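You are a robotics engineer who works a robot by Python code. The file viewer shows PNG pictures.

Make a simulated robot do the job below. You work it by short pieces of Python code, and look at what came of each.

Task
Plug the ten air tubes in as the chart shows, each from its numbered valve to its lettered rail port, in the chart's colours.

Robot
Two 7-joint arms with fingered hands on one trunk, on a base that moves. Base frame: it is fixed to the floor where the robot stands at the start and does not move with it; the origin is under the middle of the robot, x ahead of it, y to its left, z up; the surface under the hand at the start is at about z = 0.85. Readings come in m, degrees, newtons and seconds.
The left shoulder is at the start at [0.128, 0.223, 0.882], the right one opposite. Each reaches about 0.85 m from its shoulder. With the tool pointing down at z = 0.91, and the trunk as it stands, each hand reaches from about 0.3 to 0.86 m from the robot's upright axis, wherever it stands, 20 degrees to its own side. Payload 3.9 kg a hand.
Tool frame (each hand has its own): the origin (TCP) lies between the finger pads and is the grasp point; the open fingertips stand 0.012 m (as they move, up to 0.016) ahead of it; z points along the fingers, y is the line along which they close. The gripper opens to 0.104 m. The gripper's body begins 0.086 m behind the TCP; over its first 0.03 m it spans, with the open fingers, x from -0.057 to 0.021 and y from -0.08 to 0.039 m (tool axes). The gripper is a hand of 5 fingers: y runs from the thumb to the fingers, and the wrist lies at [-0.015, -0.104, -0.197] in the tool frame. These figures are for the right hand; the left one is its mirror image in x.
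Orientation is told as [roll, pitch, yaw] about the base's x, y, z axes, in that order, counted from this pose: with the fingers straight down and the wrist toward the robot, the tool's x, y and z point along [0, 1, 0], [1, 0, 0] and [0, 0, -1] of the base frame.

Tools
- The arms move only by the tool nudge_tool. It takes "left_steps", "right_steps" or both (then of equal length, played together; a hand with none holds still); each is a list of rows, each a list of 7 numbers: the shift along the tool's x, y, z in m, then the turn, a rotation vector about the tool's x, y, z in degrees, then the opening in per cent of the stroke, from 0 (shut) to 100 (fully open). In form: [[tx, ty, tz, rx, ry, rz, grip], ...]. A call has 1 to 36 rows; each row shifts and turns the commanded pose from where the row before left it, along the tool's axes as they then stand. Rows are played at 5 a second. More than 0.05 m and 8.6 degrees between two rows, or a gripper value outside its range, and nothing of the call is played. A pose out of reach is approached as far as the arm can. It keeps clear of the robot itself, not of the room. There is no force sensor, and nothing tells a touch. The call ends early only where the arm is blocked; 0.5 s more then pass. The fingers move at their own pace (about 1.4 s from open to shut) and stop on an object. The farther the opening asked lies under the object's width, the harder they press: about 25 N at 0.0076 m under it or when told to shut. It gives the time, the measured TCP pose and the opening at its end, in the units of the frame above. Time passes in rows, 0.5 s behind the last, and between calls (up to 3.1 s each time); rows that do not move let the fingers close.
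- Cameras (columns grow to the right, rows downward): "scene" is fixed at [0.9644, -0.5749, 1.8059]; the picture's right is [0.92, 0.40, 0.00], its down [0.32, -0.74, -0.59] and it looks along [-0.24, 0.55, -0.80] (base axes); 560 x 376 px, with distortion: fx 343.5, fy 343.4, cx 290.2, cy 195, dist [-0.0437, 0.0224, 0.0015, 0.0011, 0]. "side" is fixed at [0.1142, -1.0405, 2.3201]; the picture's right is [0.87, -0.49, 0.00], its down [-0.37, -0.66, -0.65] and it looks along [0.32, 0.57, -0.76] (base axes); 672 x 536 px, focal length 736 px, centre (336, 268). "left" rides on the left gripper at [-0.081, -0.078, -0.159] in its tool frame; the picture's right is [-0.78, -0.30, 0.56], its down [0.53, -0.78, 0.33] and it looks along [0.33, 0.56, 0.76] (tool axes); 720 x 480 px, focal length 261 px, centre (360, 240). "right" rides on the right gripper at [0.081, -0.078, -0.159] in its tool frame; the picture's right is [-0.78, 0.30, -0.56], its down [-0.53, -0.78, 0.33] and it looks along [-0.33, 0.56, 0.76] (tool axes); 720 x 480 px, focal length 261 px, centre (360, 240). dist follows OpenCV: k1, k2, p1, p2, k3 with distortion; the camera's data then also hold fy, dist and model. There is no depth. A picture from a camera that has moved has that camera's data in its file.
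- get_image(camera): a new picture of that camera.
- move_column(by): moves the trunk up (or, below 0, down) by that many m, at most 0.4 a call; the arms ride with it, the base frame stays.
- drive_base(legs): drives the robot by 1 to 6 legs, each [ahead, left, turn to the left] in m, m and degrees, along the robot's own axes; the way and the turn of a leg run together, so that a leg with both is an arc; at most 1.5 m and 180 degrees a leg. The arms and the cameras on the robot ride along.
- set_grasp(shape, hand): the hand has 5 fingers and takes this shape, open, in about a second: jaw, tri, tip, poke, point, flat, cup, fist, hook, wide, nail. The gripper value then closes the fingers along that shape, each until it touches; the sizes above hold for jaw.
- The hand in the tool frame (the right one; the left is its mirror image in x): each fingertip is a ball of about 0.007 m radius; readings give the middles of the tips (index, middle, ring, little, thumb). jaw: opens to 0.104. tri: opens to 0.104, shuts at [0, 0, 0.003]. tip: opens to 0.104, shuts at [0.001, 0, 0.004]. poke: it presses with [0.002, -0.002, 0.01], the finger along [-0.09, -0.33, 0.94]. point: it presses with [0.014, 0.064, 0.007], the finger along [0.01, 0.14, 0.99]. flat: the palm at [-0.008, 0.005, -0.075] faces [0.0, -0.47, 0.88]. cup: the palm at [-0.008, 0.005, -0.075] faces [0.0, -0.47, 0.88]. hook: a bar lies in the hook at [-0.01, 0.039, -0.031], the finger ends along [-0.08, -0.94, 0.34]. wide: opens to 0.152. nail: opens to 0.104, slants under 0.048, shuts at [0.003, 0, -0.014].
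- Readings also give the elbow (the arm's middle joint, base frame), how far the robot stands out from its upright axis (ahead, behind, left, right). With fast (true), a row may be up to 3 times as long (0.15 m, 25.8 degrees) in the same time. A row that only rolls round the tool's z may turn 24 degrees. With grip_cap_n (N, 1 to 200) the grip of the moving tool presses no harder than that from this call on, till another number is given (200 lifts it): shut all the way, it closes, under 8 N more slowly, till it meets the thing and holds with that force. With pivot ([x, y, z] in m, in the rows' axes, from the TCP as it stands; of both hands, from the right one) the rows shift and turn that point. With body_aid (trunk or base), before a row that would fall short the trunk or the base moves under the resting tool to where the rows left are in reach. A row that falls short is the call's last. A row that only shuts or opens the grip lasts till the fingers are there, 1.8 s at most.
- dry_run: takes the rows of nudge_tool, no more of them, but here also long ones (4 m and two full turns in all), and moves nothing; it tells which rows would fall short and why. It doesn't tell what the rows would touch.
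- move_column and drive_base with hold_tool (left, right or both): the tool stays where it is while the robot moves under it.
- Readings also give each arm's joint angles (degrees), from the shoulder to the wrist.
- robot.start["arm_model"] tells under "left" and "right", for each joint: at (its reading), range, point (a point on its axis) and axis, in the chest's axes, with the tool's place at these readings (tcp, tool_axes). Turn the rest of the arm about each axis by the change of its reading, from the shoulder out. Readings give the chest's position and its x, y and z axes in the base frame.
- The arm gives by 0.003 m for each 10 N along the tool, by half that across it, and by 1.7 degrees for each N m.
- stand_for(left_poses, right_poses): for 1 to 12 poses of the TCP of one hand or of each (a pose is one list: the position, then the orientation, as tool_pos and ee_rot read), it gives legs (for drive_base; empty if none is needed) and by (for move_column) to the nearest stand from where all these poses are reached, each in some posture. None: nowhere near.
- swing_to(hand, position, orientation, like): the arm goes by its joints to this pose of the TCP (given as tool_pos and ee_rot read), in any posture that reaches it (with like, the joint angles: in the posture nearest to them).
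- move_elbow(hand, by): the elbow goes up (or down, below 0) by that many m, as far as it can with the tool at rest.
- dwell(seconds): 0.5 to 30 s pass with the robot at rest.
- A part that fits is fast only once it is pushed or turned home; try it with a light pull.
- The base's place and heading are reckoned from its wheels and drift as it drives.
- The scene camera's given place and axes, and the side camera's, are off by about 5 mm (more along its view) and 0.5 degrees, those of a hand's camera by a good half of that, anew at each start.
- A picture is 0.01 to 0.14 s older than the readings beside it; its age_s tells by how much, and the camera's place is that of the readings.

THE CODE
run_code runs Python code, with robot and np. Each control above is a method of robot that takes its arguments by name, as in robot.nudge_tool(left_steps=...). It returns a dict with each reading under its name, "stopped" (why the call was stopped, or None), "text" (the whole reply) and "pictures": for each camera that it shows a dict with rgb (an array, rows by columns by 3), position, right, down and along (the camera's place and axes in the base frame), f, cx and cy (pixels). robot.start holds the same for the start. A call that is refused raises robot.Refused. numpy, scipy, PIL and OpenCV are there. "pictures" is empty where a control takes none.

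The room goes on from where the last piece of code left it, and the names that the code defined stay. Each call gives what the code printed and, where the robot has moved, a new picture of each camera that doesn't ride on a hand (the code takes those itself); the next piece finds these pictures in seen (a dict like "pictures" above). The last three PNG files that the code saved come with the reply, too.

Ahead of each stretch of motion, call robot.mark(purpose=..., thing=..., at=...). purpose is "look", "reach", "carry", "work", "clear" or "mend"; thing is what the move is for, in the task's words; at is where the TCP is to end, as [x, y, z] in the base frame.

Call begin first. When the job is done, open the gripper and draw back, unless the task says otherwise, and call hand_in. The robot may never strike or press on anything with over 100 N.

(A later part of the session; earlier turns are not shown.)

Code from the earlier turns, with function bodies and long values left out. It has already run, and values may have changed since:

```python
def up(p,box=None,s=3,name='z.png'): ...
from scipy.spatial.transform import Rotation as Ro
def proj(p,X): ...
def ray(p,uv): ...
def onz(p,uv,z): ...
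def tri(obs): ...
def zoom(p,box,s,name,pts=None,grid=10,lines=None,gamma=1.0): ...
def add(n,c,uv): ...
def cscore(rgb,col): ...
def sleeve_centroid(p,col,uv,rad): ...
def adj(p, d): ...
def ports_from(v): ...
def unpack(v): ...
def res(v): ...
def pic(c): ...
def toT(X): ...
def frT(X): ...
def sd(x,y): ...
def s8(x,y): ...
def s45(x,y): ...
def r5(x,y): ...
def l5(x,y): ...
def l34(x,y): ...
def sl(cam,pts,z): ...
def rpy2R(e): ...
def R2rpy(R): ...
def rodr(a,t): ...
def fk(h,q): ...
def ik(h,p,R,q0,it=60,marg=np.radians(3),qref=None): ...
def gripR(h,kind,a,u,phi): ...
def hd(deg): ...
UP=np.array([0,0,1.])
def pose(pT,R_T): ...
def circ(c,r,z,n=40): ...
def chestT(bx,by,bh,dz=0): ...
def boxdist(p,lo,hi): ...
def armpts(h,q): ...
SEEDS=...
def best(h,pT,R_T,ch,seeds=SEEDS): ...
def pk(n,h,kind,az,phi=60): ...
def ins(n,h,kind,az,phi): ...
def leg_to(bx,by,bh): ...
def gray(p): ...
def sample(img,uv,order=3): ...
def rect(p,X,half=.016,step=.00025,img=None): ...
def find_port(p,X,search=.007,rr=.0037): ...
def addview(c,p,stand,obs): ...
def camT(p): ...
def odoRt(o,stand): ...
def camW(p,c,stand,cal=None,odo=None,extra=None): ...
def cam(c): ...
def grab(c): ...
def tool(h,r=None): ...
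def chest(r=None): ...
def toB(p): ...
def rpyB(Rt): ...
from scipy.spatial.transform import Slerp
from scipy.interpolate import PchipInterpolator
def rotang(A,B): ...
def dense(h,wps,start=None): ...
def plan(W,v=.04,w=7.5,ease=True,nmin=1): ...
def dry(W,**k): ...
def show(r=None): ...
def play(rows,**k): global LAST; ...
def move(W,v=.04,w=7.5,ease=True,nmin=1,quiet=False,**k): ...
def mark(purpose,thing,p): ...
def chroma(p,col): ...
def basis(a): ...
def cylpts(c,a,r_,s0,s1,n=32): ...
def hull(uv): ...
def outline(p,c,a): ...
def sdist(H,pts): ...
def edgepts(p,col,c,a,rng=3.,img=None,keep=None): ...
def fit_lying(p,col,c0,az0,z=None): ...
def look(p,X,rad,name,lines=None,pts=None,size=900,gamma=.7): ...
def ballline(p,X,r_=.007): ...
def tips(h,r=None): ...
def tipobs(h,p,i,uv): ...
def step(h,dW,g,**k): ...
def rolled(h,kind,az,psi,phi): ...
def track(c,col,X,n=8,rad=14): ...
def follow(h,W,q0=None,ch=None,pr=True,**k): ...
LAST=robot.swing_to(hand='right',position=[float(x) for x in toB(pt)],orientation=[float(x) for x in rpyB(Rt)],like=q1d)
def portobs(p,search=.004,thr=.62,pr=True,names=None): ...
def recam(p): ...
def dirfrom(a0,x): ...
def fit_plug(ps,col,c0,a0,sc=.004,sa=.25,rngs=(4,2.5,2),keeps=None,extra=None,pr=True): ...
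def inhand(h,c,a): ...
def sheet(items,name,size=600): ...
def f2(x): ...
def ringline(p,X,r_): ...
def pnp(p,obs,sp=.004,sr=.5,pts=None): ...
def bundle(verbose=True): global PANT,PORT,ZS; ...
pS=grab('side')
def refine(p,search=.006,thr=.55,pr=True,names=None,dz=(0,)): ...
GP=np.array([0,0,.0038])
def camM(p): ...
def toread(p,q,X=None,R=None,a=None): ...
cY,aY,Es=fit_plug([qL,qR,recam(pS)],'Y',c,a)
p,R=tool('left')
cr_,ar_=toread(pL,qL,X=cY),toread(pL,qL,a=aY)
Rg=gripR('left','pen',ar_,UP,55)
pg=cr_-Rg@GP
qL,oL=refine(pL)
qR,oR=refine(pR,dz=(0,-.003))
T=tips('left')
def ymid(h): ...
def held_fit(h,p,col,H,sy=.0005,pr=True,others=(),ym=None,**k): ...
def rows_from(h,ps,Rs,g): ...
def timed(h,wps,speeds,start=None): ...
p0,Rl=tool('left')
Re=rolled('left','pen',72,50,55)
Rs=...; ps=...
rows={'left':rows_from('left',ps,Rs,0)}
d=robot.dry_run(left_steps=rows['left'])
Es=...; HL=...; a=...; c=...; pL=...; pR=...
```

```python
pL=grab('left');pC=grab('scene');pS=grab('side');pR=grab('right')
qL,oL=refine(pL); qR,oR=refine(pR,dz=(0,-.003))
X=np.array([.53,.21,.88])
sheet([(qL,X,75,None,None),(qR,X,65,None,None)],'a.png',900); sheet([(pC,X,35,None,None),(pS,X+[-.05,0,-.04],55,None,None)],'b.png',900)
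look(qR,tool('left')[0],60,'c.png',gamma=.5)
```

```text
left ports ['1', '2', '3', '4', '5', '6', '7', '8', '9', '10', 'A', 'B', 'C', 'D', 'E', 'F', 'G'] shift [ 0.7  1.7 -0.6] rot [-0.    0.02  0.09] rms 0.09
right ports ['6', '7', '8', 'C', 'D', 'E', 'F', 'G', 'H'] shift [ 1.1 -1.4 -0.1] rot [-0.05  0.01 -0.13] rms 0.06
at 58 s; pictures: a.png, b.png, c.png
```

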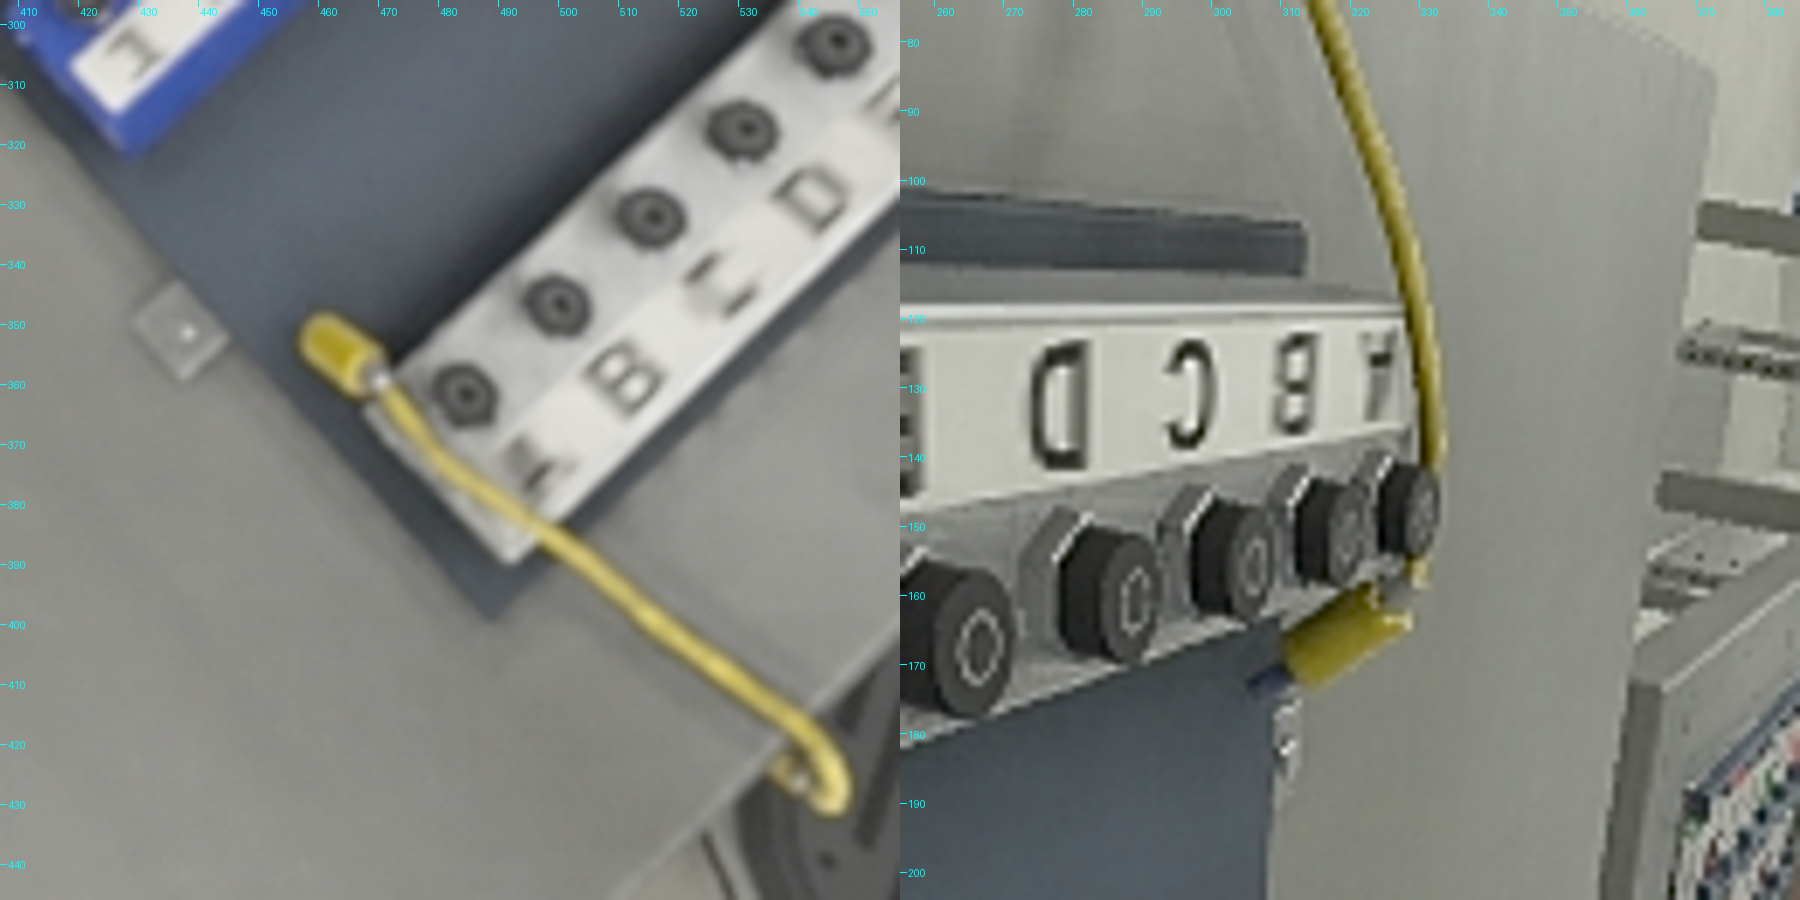

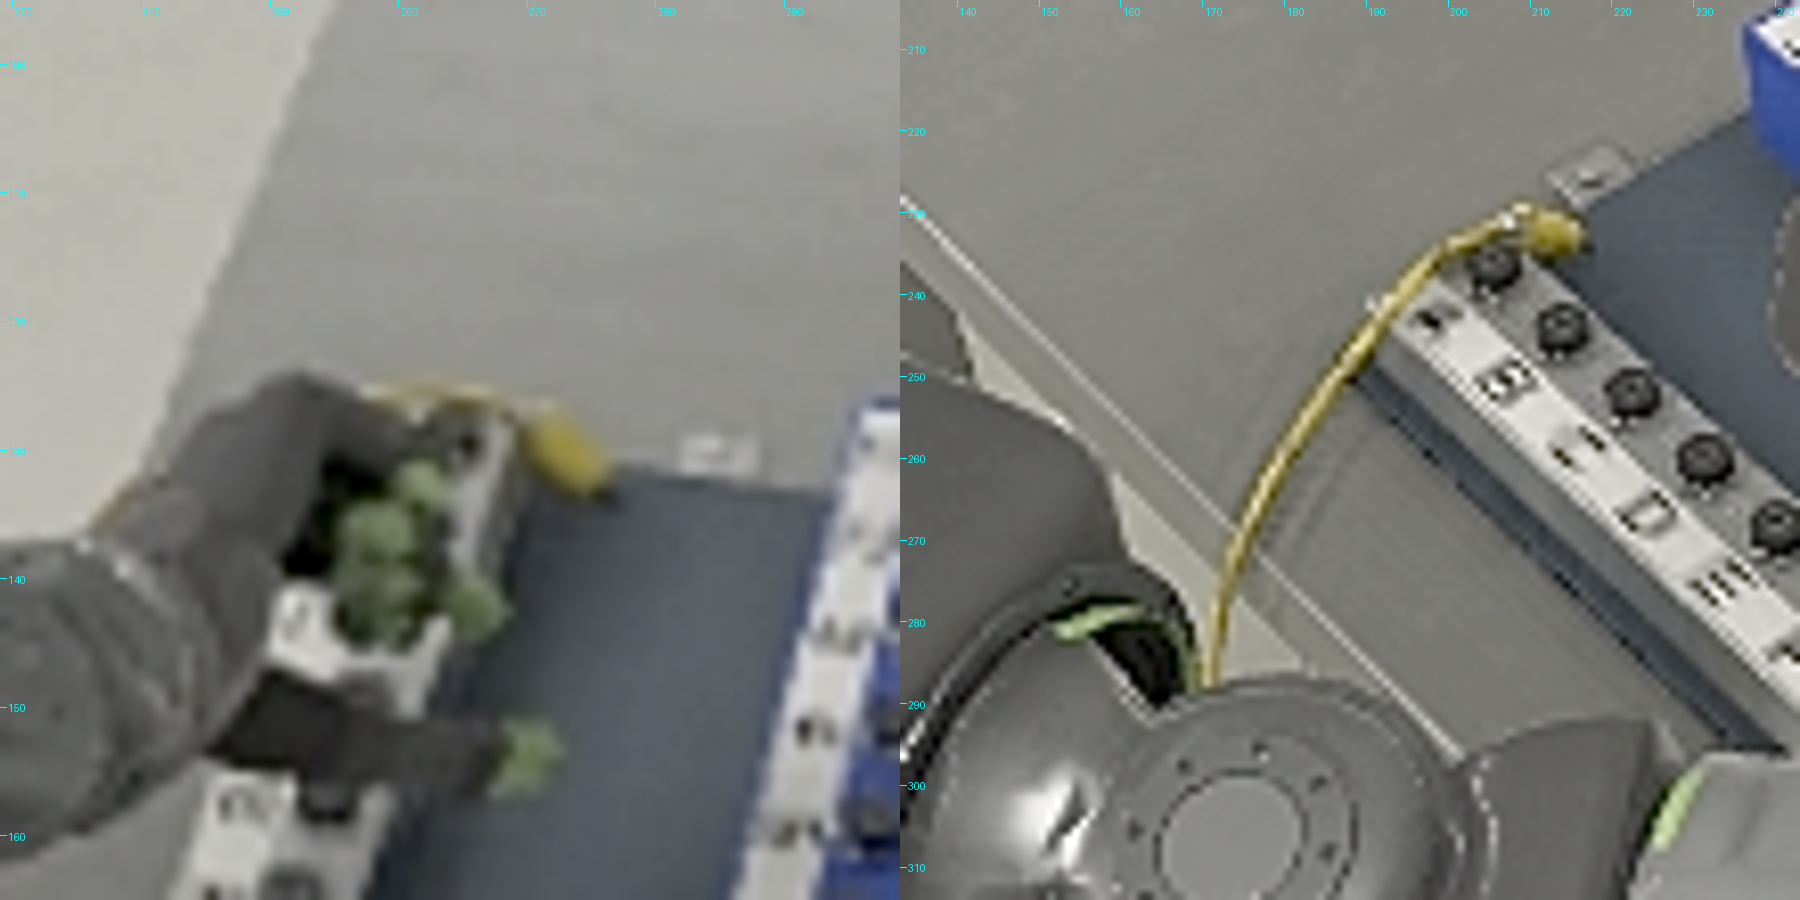

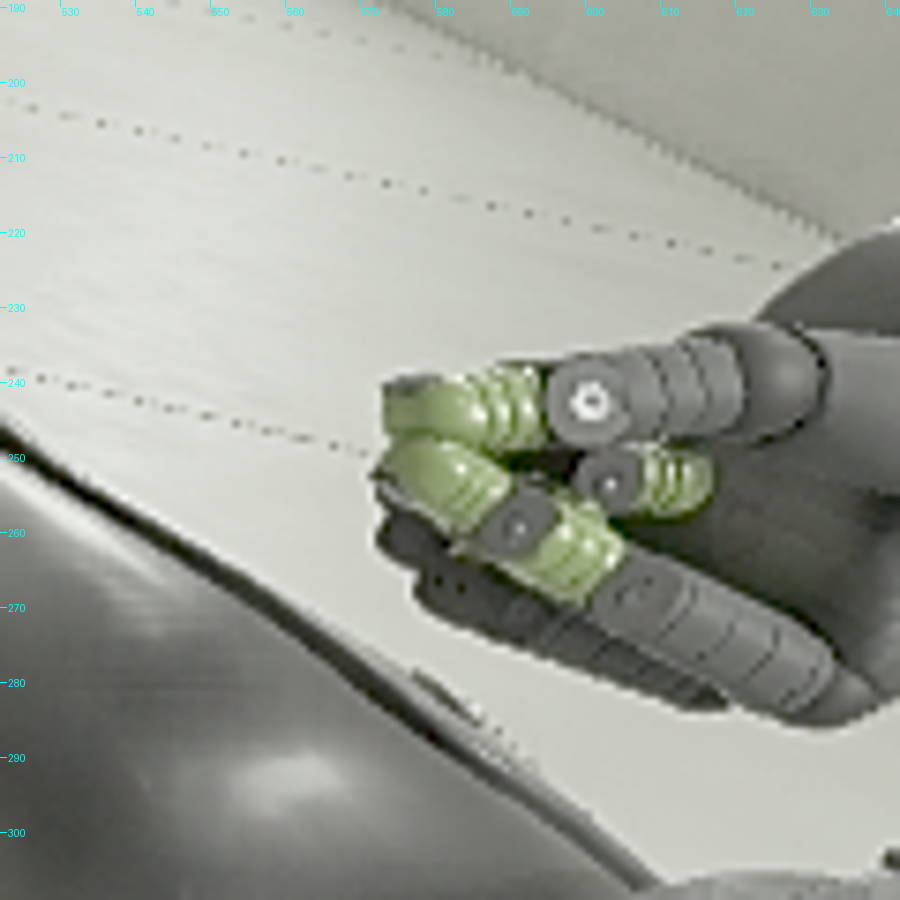

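```python
X,e=tri([(qL,np.array([463.5,355])),(qR,np.array([318.7,166])),(pC,np.array([273,130])),(pS,np.array([213,232.5]))]); print(X,e)
cY,aY,Es=fit_plug([qL,qR,pC,pS],'Y',X,np.array([.55,0,-.83]),sa=.5,rngs=(3,2,2,1.5))
sheet([(qL,cY,18,outline(qL,cY,aY),Es[0]),(qR,cY,20,outline(qR,cY,aY),Es[1]),(pC,cY,10,outline(pC,cY,aY),Es[2]),(pS,cY,12,outline(pS,cY,aY),Es[3])],'a.png',480)
ch=chest()
for az in (0,15,30,45):
    Rg=gripR('left','pen',aY,hd(az)+UP*.3,55); print(az,Rg.T.round(2).tolist(),best('left',cY,Rg,ch,seeds=[np.radians([100,30,-110,90,70,-90,100])]+SEEDS))
```

```text
[0.5681 0.2135 0.88  ] [ 0.0833 -0.2544  0.1147  0.1798  0.3949  0.8338 -1.0747 -0.0082]
fit [0.5671 0.214  0.8814] [ 0.599 -0.027 -0.801] [38, 54, 20, 25] [np.float64(0.67), np.float64(0.8), np.float64(0.42), np.float64(0.56)]
0 [[0.95, -0.02, -0.31], [-0.01, -1.0, 0.03], [-0.31, -0.02, -0.95]] (1.0, array([ 79.,  17., -93.,  53., 127., -84., -75.]), np.float64(0.151), np.float64(0.116), np.float64(0.581))
15 [[0.94, 0.13, -0.33], [0.2, -0.96, 0.18], [-0.29, -0.24, -0.93]] (1.0, array([ 75.,  24., -90.,  58., 134., -77., -71.]), np.float64(0.162), np.float64(0.095), np.float64(0.571))
30 [[0.89, 0.27, -0.37], [0.39, -0.86, 0.32], [-0.23, -0.43, -0.87]] (1.0, array([ 70.,  30., -85.,  63., 138., -69., -69.]), np.float64(0.172), np.float64(0.07), np.float64(0.558))
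45 [[0.83, 0.37, -0.42], [0.54, -0.72, 0.43], [-0.14, -0.58, -0.8]] (np.float64(0.7237228516065534), array([ 57.,  34., -68.,  69., 133., -64., -62.]), np.float64(0.172), np.float64(0.043), np.float64(0.543))
at 58 s; pictures: a.png
```

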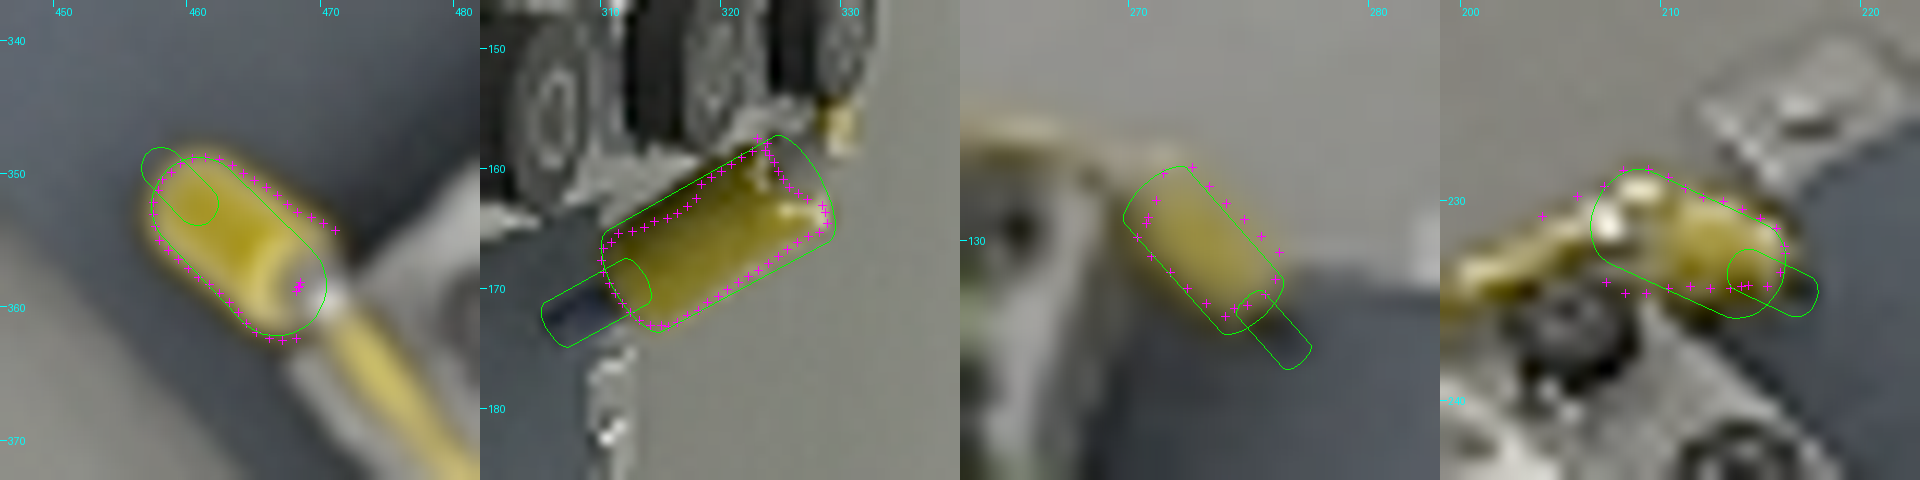

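```python
cY=(cY+X)/2; GPD=np.array([0,-.0005,.001])
Rg=gripR('left','pen',aY,hd(15)+UP*.3,55); pg=cY-Rg@GPD
pl,Rl=tool('left'); Rm=Slerp([0,1],Ro.from_matrix([Rl,Rg]))(.75).as_matrix()
W={'left':[([.61,.25,1.06],Rm,24),(pg-Rg[:,2]*.03,Rg,25)]}
qs=follow('left',W['left'],v=.04,pr=False); print(np.degrees(qs[-1]).round())
d=dry(W,v=.04)
if 'every row is in reach' in d['text']:
    mark('mend','yellow air tube that slipped out',pg); move(W,v=.04); show()
    pL=grab('left'); pR=grab('right'); qL,oL=refine(pL); qR,oR=refine(pR,dz=(0,-.003))
    c,a,Es=fit_plug([qL,qR],'Y',cY,aY); inhand('left',toread(pL,qL,X=c),toread(pL,qL,a=a))
    T=tips('left'); sheet([(qL,c,45,outline(qL,c,a)+[ballline(pL,T[0]),ballline(pL,T[4])],Es[0]),(qR,c,45,outline(qR,c,a),Es[1])],'a.png',750); up(pL,None,2,'b.png')
```

```text
[ 73.  23. -77.  56. 124. -84. -67.]
12 rows; every row is in reach
left fingertips at the last pose, as now bent (base frame): [[0.516, 0.335, 0.906], [0.536, 0.363, 0.957], [0.551, 0.373, 0.959], [0.563, 0.379, 0.959], [0.516, 0.345, 0.904]]
left 12 rows; off [ 0.8 -2.6 -0.3] 0.38
left: p [0.5775 0.218  0.9092] open 0.0256 q [71.7, 23.5, -76.2, 57.3, 123.2, -83.1, -66.0] elbow [0.327 0.417 1.098]
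right: p [0.5995 0.0006 1.    ] open 0.0365 q [106.2, 69.4, -123.6, 134.0, 29.6, -15.7, -11.5] elbow [ 0.463 -0.443  1.22 ]
t 62.0 stopped None chest z 1.2001
left ports ['A', 'B', 'C', 'D', 'E', 'F'] shift [ 0.   0.4 -0.3] rot [-0.01  0.06  0.07] rms 0.05
right ports ['6', '7', '8', 'B', 'C', 'D', 'E', 'F', 'G', 'H'] shift [ 1.1 -1.6 -0.2] rot [-0.05  0.05 -0.12] rms 0.07
fit [0.5662 0.2133 0.8814] [ 0.658  0.103 -0.746] [60, 54] [np.float64(0.43), np.float64(0.84)]
left in hand: c [-2.1 -2.5 29.9] a [ 0.874 -0.104  0.475] phi 61.5
at 62 s; pictures: scene, side, a.png, b.png
```

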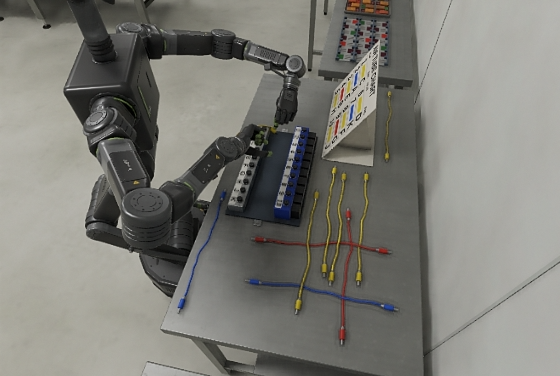

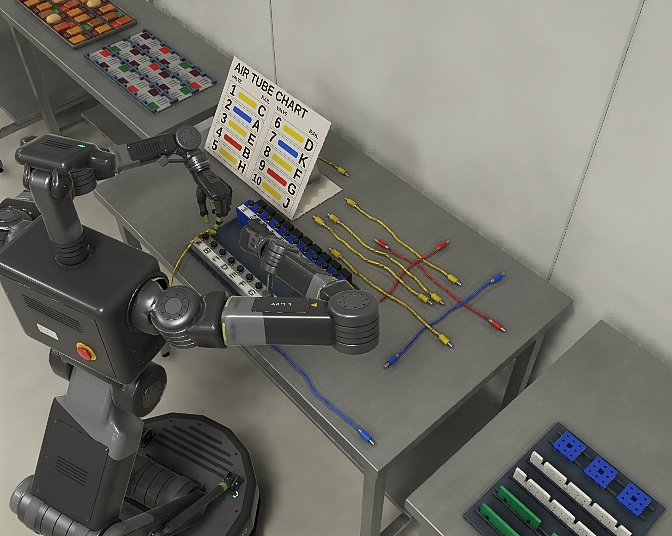

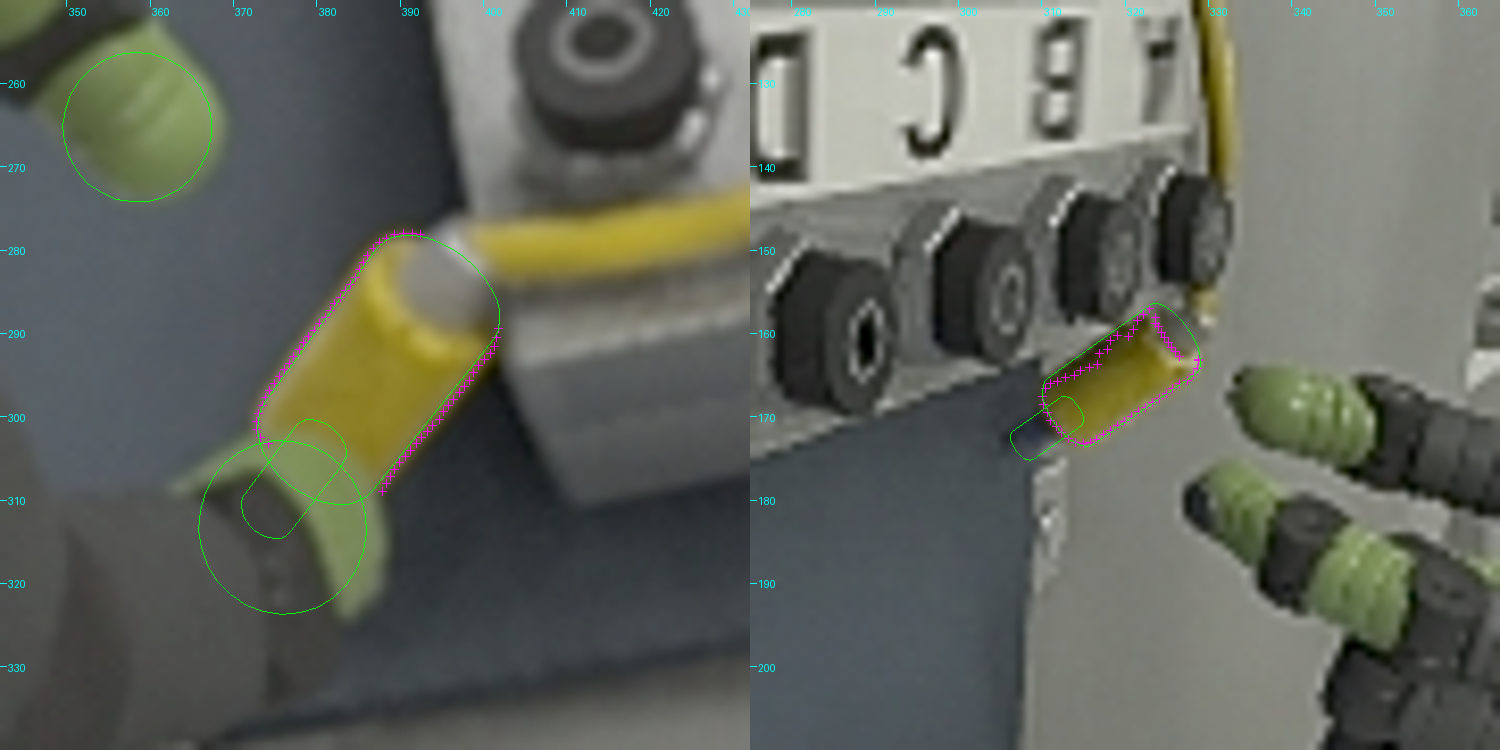

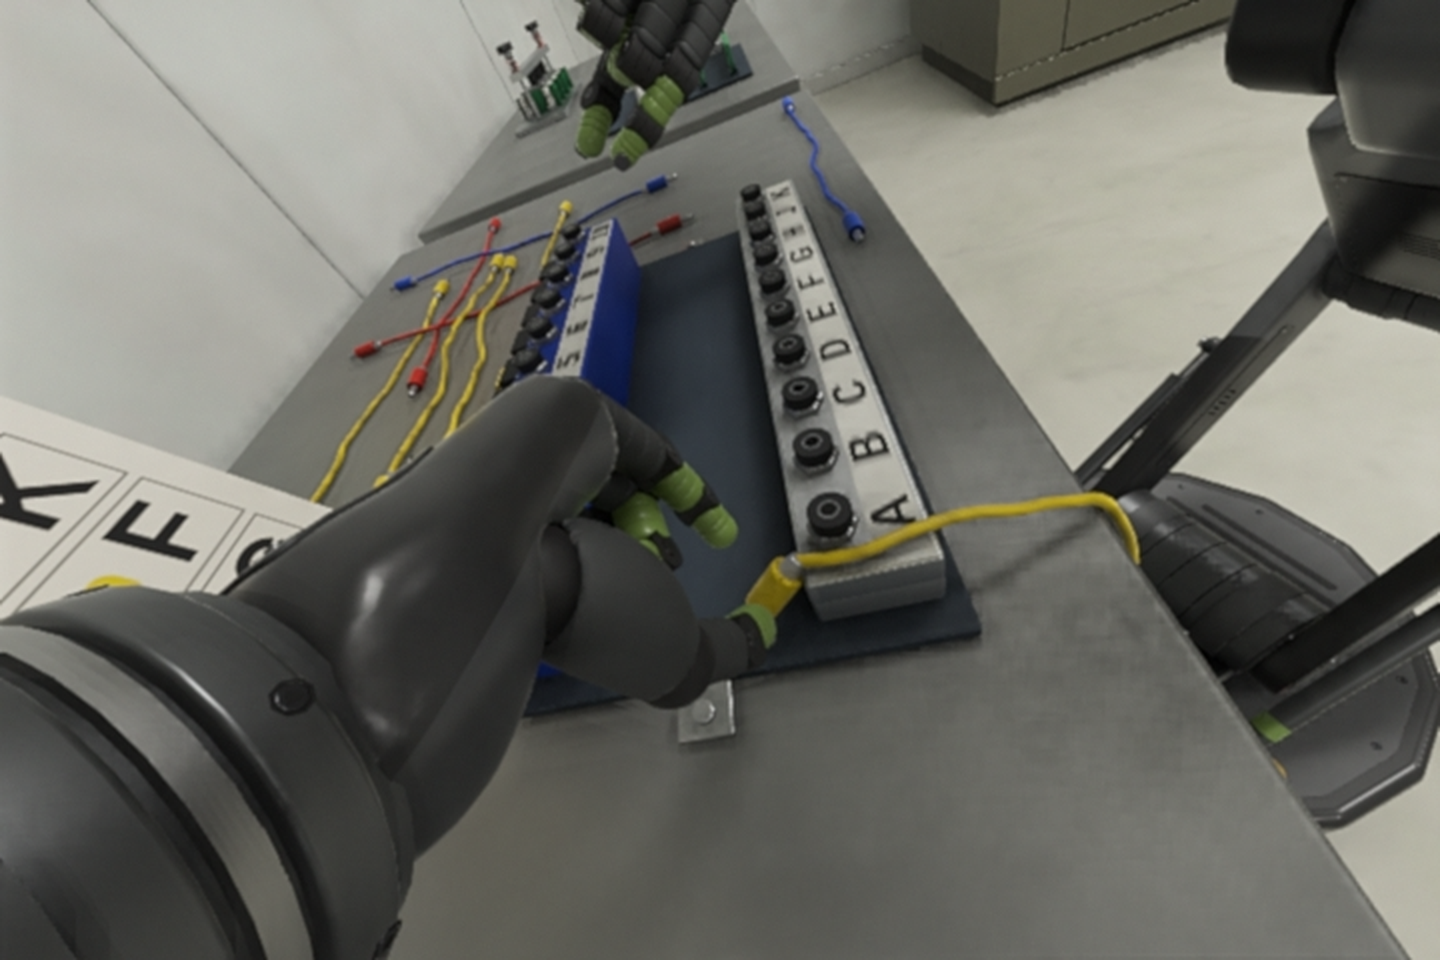

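```python
cY=np.array([.5668,.2135,.8808]); aY=np.array([.62,.05,-.78]); aY/=np.linalg.norm(aY)
cr_,ar_=toread(pL,qL,X=cY),toread(pL,qL,a=aY)
Rg=gripR('left','pen',ar_,hd(17)+UP*.3,55); pg=cr_-Rg@GPD
move({'left':[(pg-Rg[:,2]*.012,Rg,25),(pg,Rg,24)]},v=.011); show()
pL=grab('left'); pR=grab('right'); qL,oL=refine(pL); qR,oR=refine(pR,dz=(0,-.003))
c,a,Es=fit_plug([qL,qR],'Y',cY,aY); inhand('left',toread(pL,qL,X=c),toread(pL,qL,a=a)); inhand('left',toread(pL,qL,X=cY),toread(pL,qL,a=aY)); print(LAST['left_fingertips'])
T=tips('left'); sheet([(qL,c,45,outline(qL,c,a)+[ballline(pL,T[0]),ballline(pL,T[4])],Es[0]),(qR,c,30,outline(qR,cY,aY),None)],'a.png',750)
```

```text
left 4 rows; off [-0.9  0.7  0. ] 0.22
left: p [0.5664 0.2134 0.8822] open 0.0256 q [70.5, 27.1, -79.5, 65.4, 120.8, -75.1, -62.4] elbow [0.316 0.433 1.095]
right: p [0.5996 0.0006 0.9999] open 0.0365 q [106.8, 69.4, -123.8, 134.1, 30.0, -15.7, -11.7] elbow [ 0.463 -0.443  1.22 ]
t 63.3 stopped None chest z 1.199
left ports ['3', '4', 'A', 'B', 'C', 'D', 'E', 'F', 'G'] shift [ 0.6 -0.7  0.4] rot [-0.05  0.08  0.23] rms 0.07
right ports ['6', '7', '8', 'B', 'C', 'D', 'E', 'F', 'G', 'H'] shift [ 1.3 -1.5 -0.1] rot [-0.04  0.   -0.11] rms 0.09
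fit [0.5662 0.2134 0.8814] [ 0.663  0.091 -0.743] [83, 34] [np.float64(0.31), np.float64(0.94)]
left in hand: c [-0.3 -0.8  1.1] a [ 0.856 -0.023  0.517] phi 58.9
left in hand: c [ 0.4 -0.8  1.5] a [0.82  0.    0.572] phi 55.1
[[0.0004, 0.0197, 0.004], [0.0086, -0.0047, -0.047], [0.0245, -0.0071, -0.0551], [0.0366, -0.0089, -0.062], [0.0001, -0.0208, 0.0037]]
at 63 s; pictures: scene, side, a.png
```

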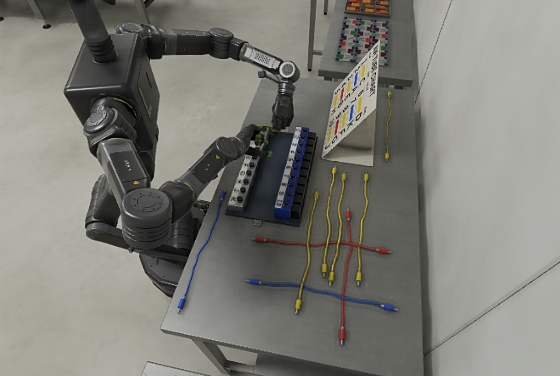

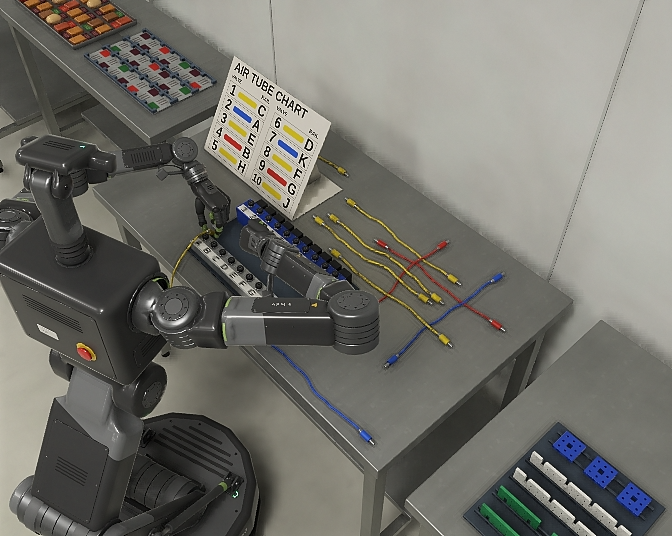

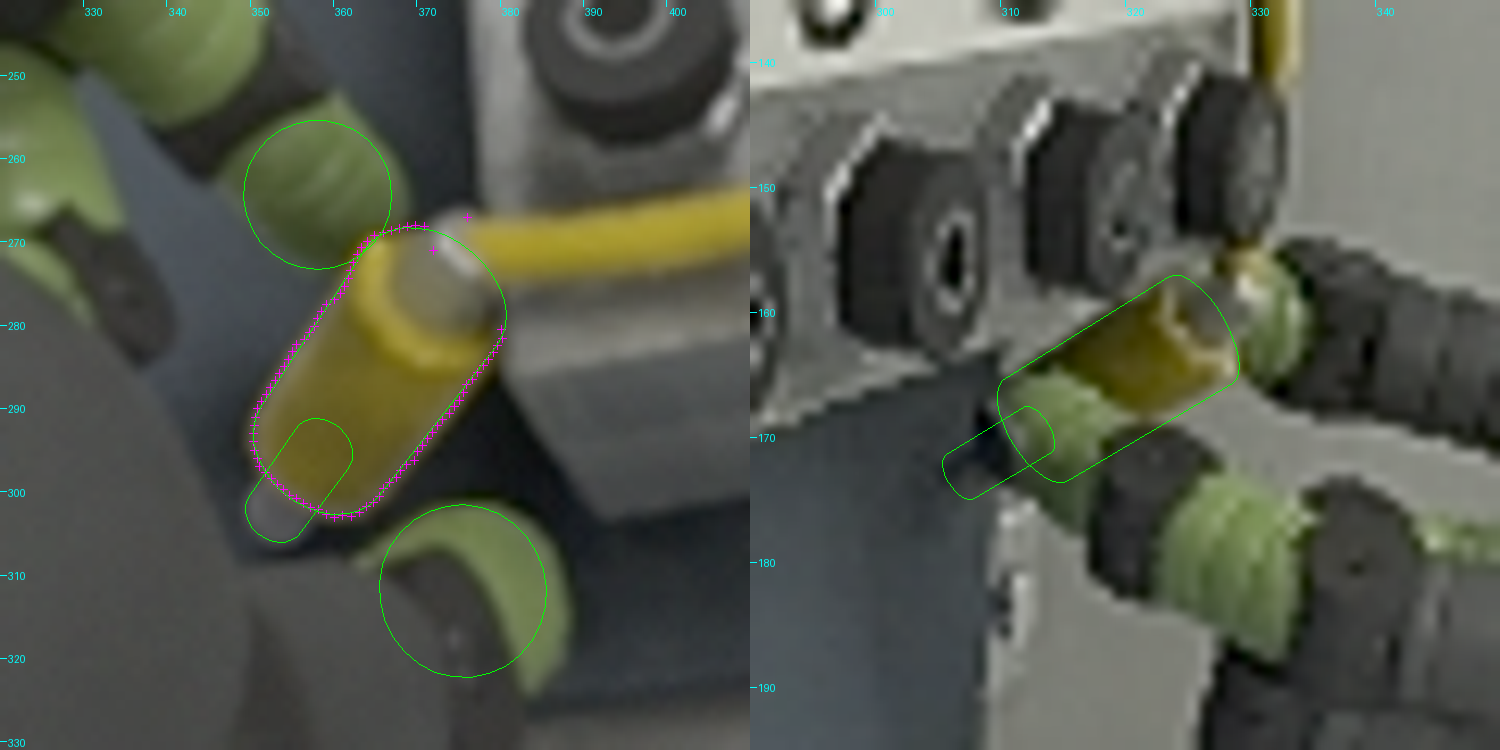

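```python
play({'left':[[0,0,0,0,0,0,0]]},grip_cap_n=18); show(); print(LAST['left_fingertips'][0],LAST['left_fingertips'][4])
pL0=grab('left'); c0_,a0_,Es0,HL=held_fit('left',pL0,'Y',(np.array([0,-.001,.001]),np.array([.85,0,.52])))
p0,Rl=tool('left')
if LAST['left_opening']>.001:
    move({'left':[(p0+[-.005,0,.05],Rl,0)]},v=.015); show(); print(LAST['left_fingertips'][0],LAST['left_fingertips'][4])
    pL=grab('left'); c,a,Es,HL=held_fit('left',pL,'Y',HL); pR=grab('right')
    sheet([(pL0,c0_,40,outline(pL0,c0_,a0_),Es0[0]),(pL,c,40,outline(pL,c,a),Es[0]),(pR,c,40,None,None)],'a.png',620)
```

```text
left: p [0.5663 0.2135 0.8822] open 0.0086 q [70.5, 27.0, -79.5, 65.3, 120.8, -75.1, -62.4] elbow [0.316 0.433 1.095]
right: p [0.5999 0.0006 0.9998] open 0.0365 q [106.8, 69.4, -123.8, 134.0, 30.0, -15.7, -11.7] elbow [ 0.463 -0.443  1.22 ]
t 64.8 stopped None chest z 1.199
[-0.0019, 0.0094, 0.0046] [0.0018, -0.0105, 0.0019]
fit [0.5672 0.2139 0.8819] [ 0.719 -0.053 -0.693] [71] [np.float64(0.69)]
left in hand: c [ 0.9 -0.3  0. ] a [0.866 0.136 0.482] phi 60.9
left 5 rows; off [-0.6 -0.2  1.6] 0.0
left: p [0.5608 0.2133 0.9338] open 0.0077 q [75.0, 29.8, -79.2, 71.2, 122.6, -76.3, -56.9] elbow [0.309 0.446 1.119]
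right: p [0.5997 0.0007 0.9998] open 0.0365 q [107.0, 69.4, -124.0, 134.1, 30.2, -15.7, -11.8] elbow [ 0.463 -0.443  1.22 ]
t 66.6 stopped None chest z 1.1974
[-0.0032, 0.009, 0.0041] [-0.0009, -0.0112, 0.0024]
fit [0.5607 0.2142 0.9327] [ 0.7    0.075 -0.711] [61] [np.float64(0.5)]
left in hand: c [ 0.4 -1.   0.8] a [0.879 0.006 0.477] phi 61.5
at 67 s; pictures: scene, side, a.png
```

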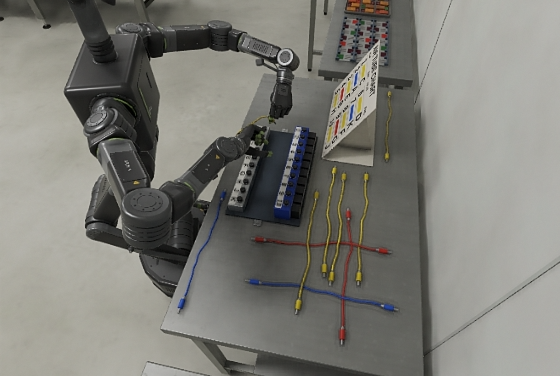

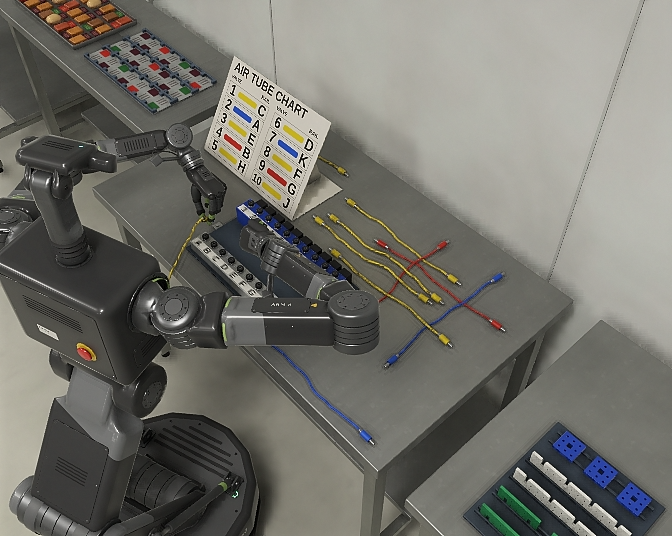

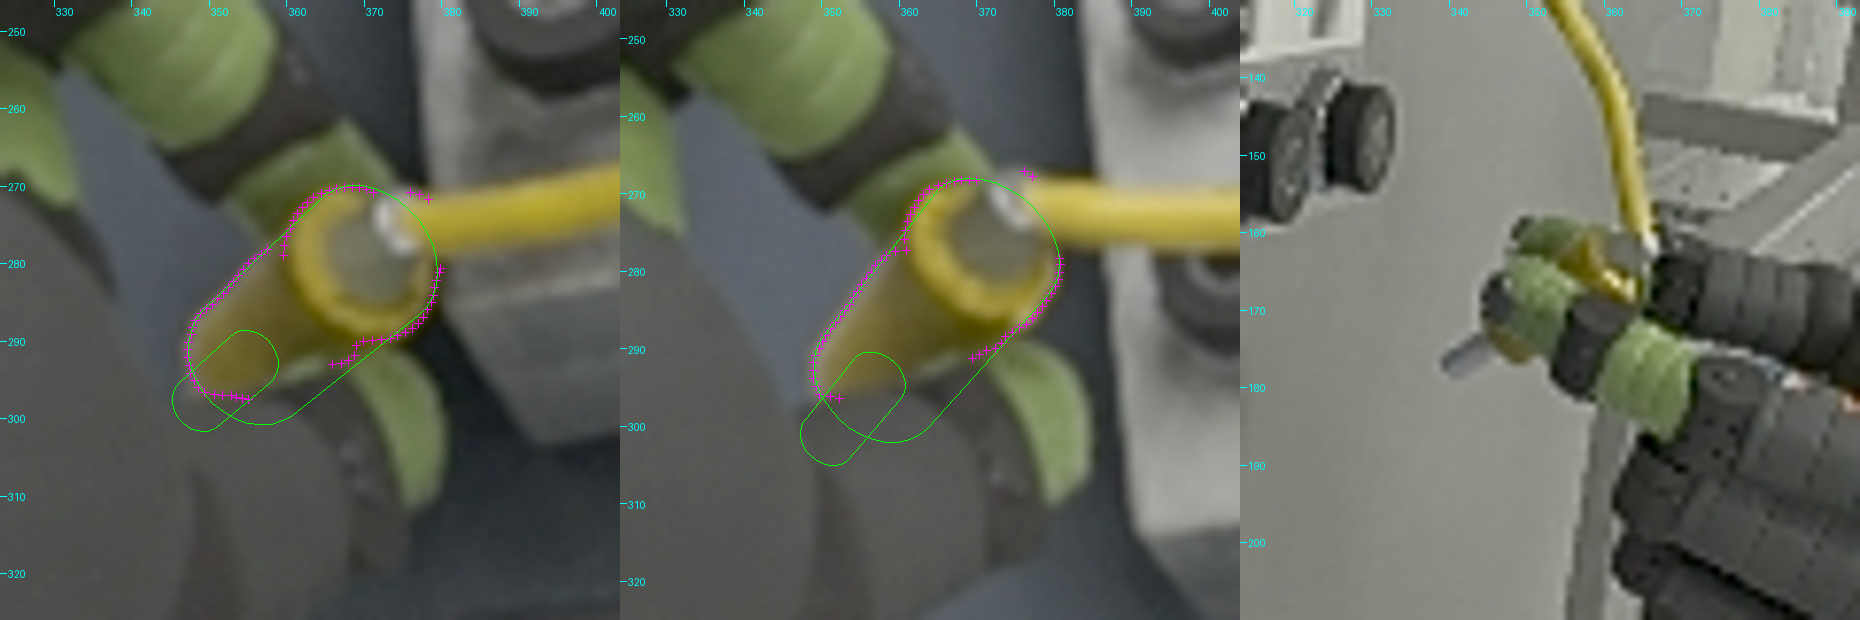

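```python
p0,Rl=tool('left'); ch=chest()
wps=[([.525,.222,1.02],rolled('left','pen',25,38,60),0),([.505,.235,1.15],rolled('left','pen',35,32,60),0),([.505,.245,1.29],rolled('left','pen',40,32,60),0)]
qs=follow('left',wps,pr=False); print(np.degrees(qs[-1]).round(), best('left',np.array([.65,.21,1.30]),rolled('left','pen',45,32,60),ch))
ps,Rs,gs=timed('left',wps,[.3,.6,.9,1,1,1,1,1,1,1,1,1,.9,.7,.5,.25])
rows={'left':rows_from('left',ps,Rs,0)}; d=robot.dry_run(left_steps=rows['left']); print(d['text'])
if 'every row is in reach' in d['text']:
    mark('mend','yellow air tube that slipped out',ps[-1]); play(rows); show()
    pL=grab('left'); c,a,Es,HL=held_fit('left',pL,'Y',HL); print(LAST['left_fingertips'][0],LAST['left_fingertips'][4])
    pR=grab('right'); sheet([(pL,c,45,outline(pL,c,a),Es[0])],'a.png'); up(pL,None,2,'b.png'); up(pR,None,2,'c.png')
```

```text
[116.  40. -72.  87. 120. -88. -10.] (1.0, array([111.,  12., -61.,  48., 100., -94., -19.]), np.float64(0.13), np.float64(0.36), np.float64(0.592))
every row is in reach
left fingertips at the last pose, as now bent (base frame): [[0.445, 0.342, 1.284], [0.444, 0.36, 1.345], [0.453, 0.374, 1.353], [0.459, 0.385, 1.358], [0.429, 0.353, 1.285]]
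left: p [0.5037 0.2445 1.2878] open 0.007 q [115.3, 40.5, -70.8, 88.8, 119.6, -87.6, -8.6] elbow [0.245 0.478 1.312]
right: p [0.5994 0.0007 0.9999] open 0.0365 q [106.1, 69.3, -123.5, 133.9, 29.5, -15.7, -11.4] elbow [ 0.463 -0.443  1.22 ]
t 73.6 stopped None chest z 1.2003
fit [0.5052 0.2465 1.2885] [ 0.517  0.764 -0.386] [55] [np.float64(0.47)]
left in hand: c [ 2.4 -0.5 -0.8] a [ 0.9   -0.255  0.354] phi 68.5
[-0.001, 0.0088, 0.0036] [-0.002, -0.011, 0.0019]
at 74 s; pictures: scene, side, a.png, b.png, c.png
```

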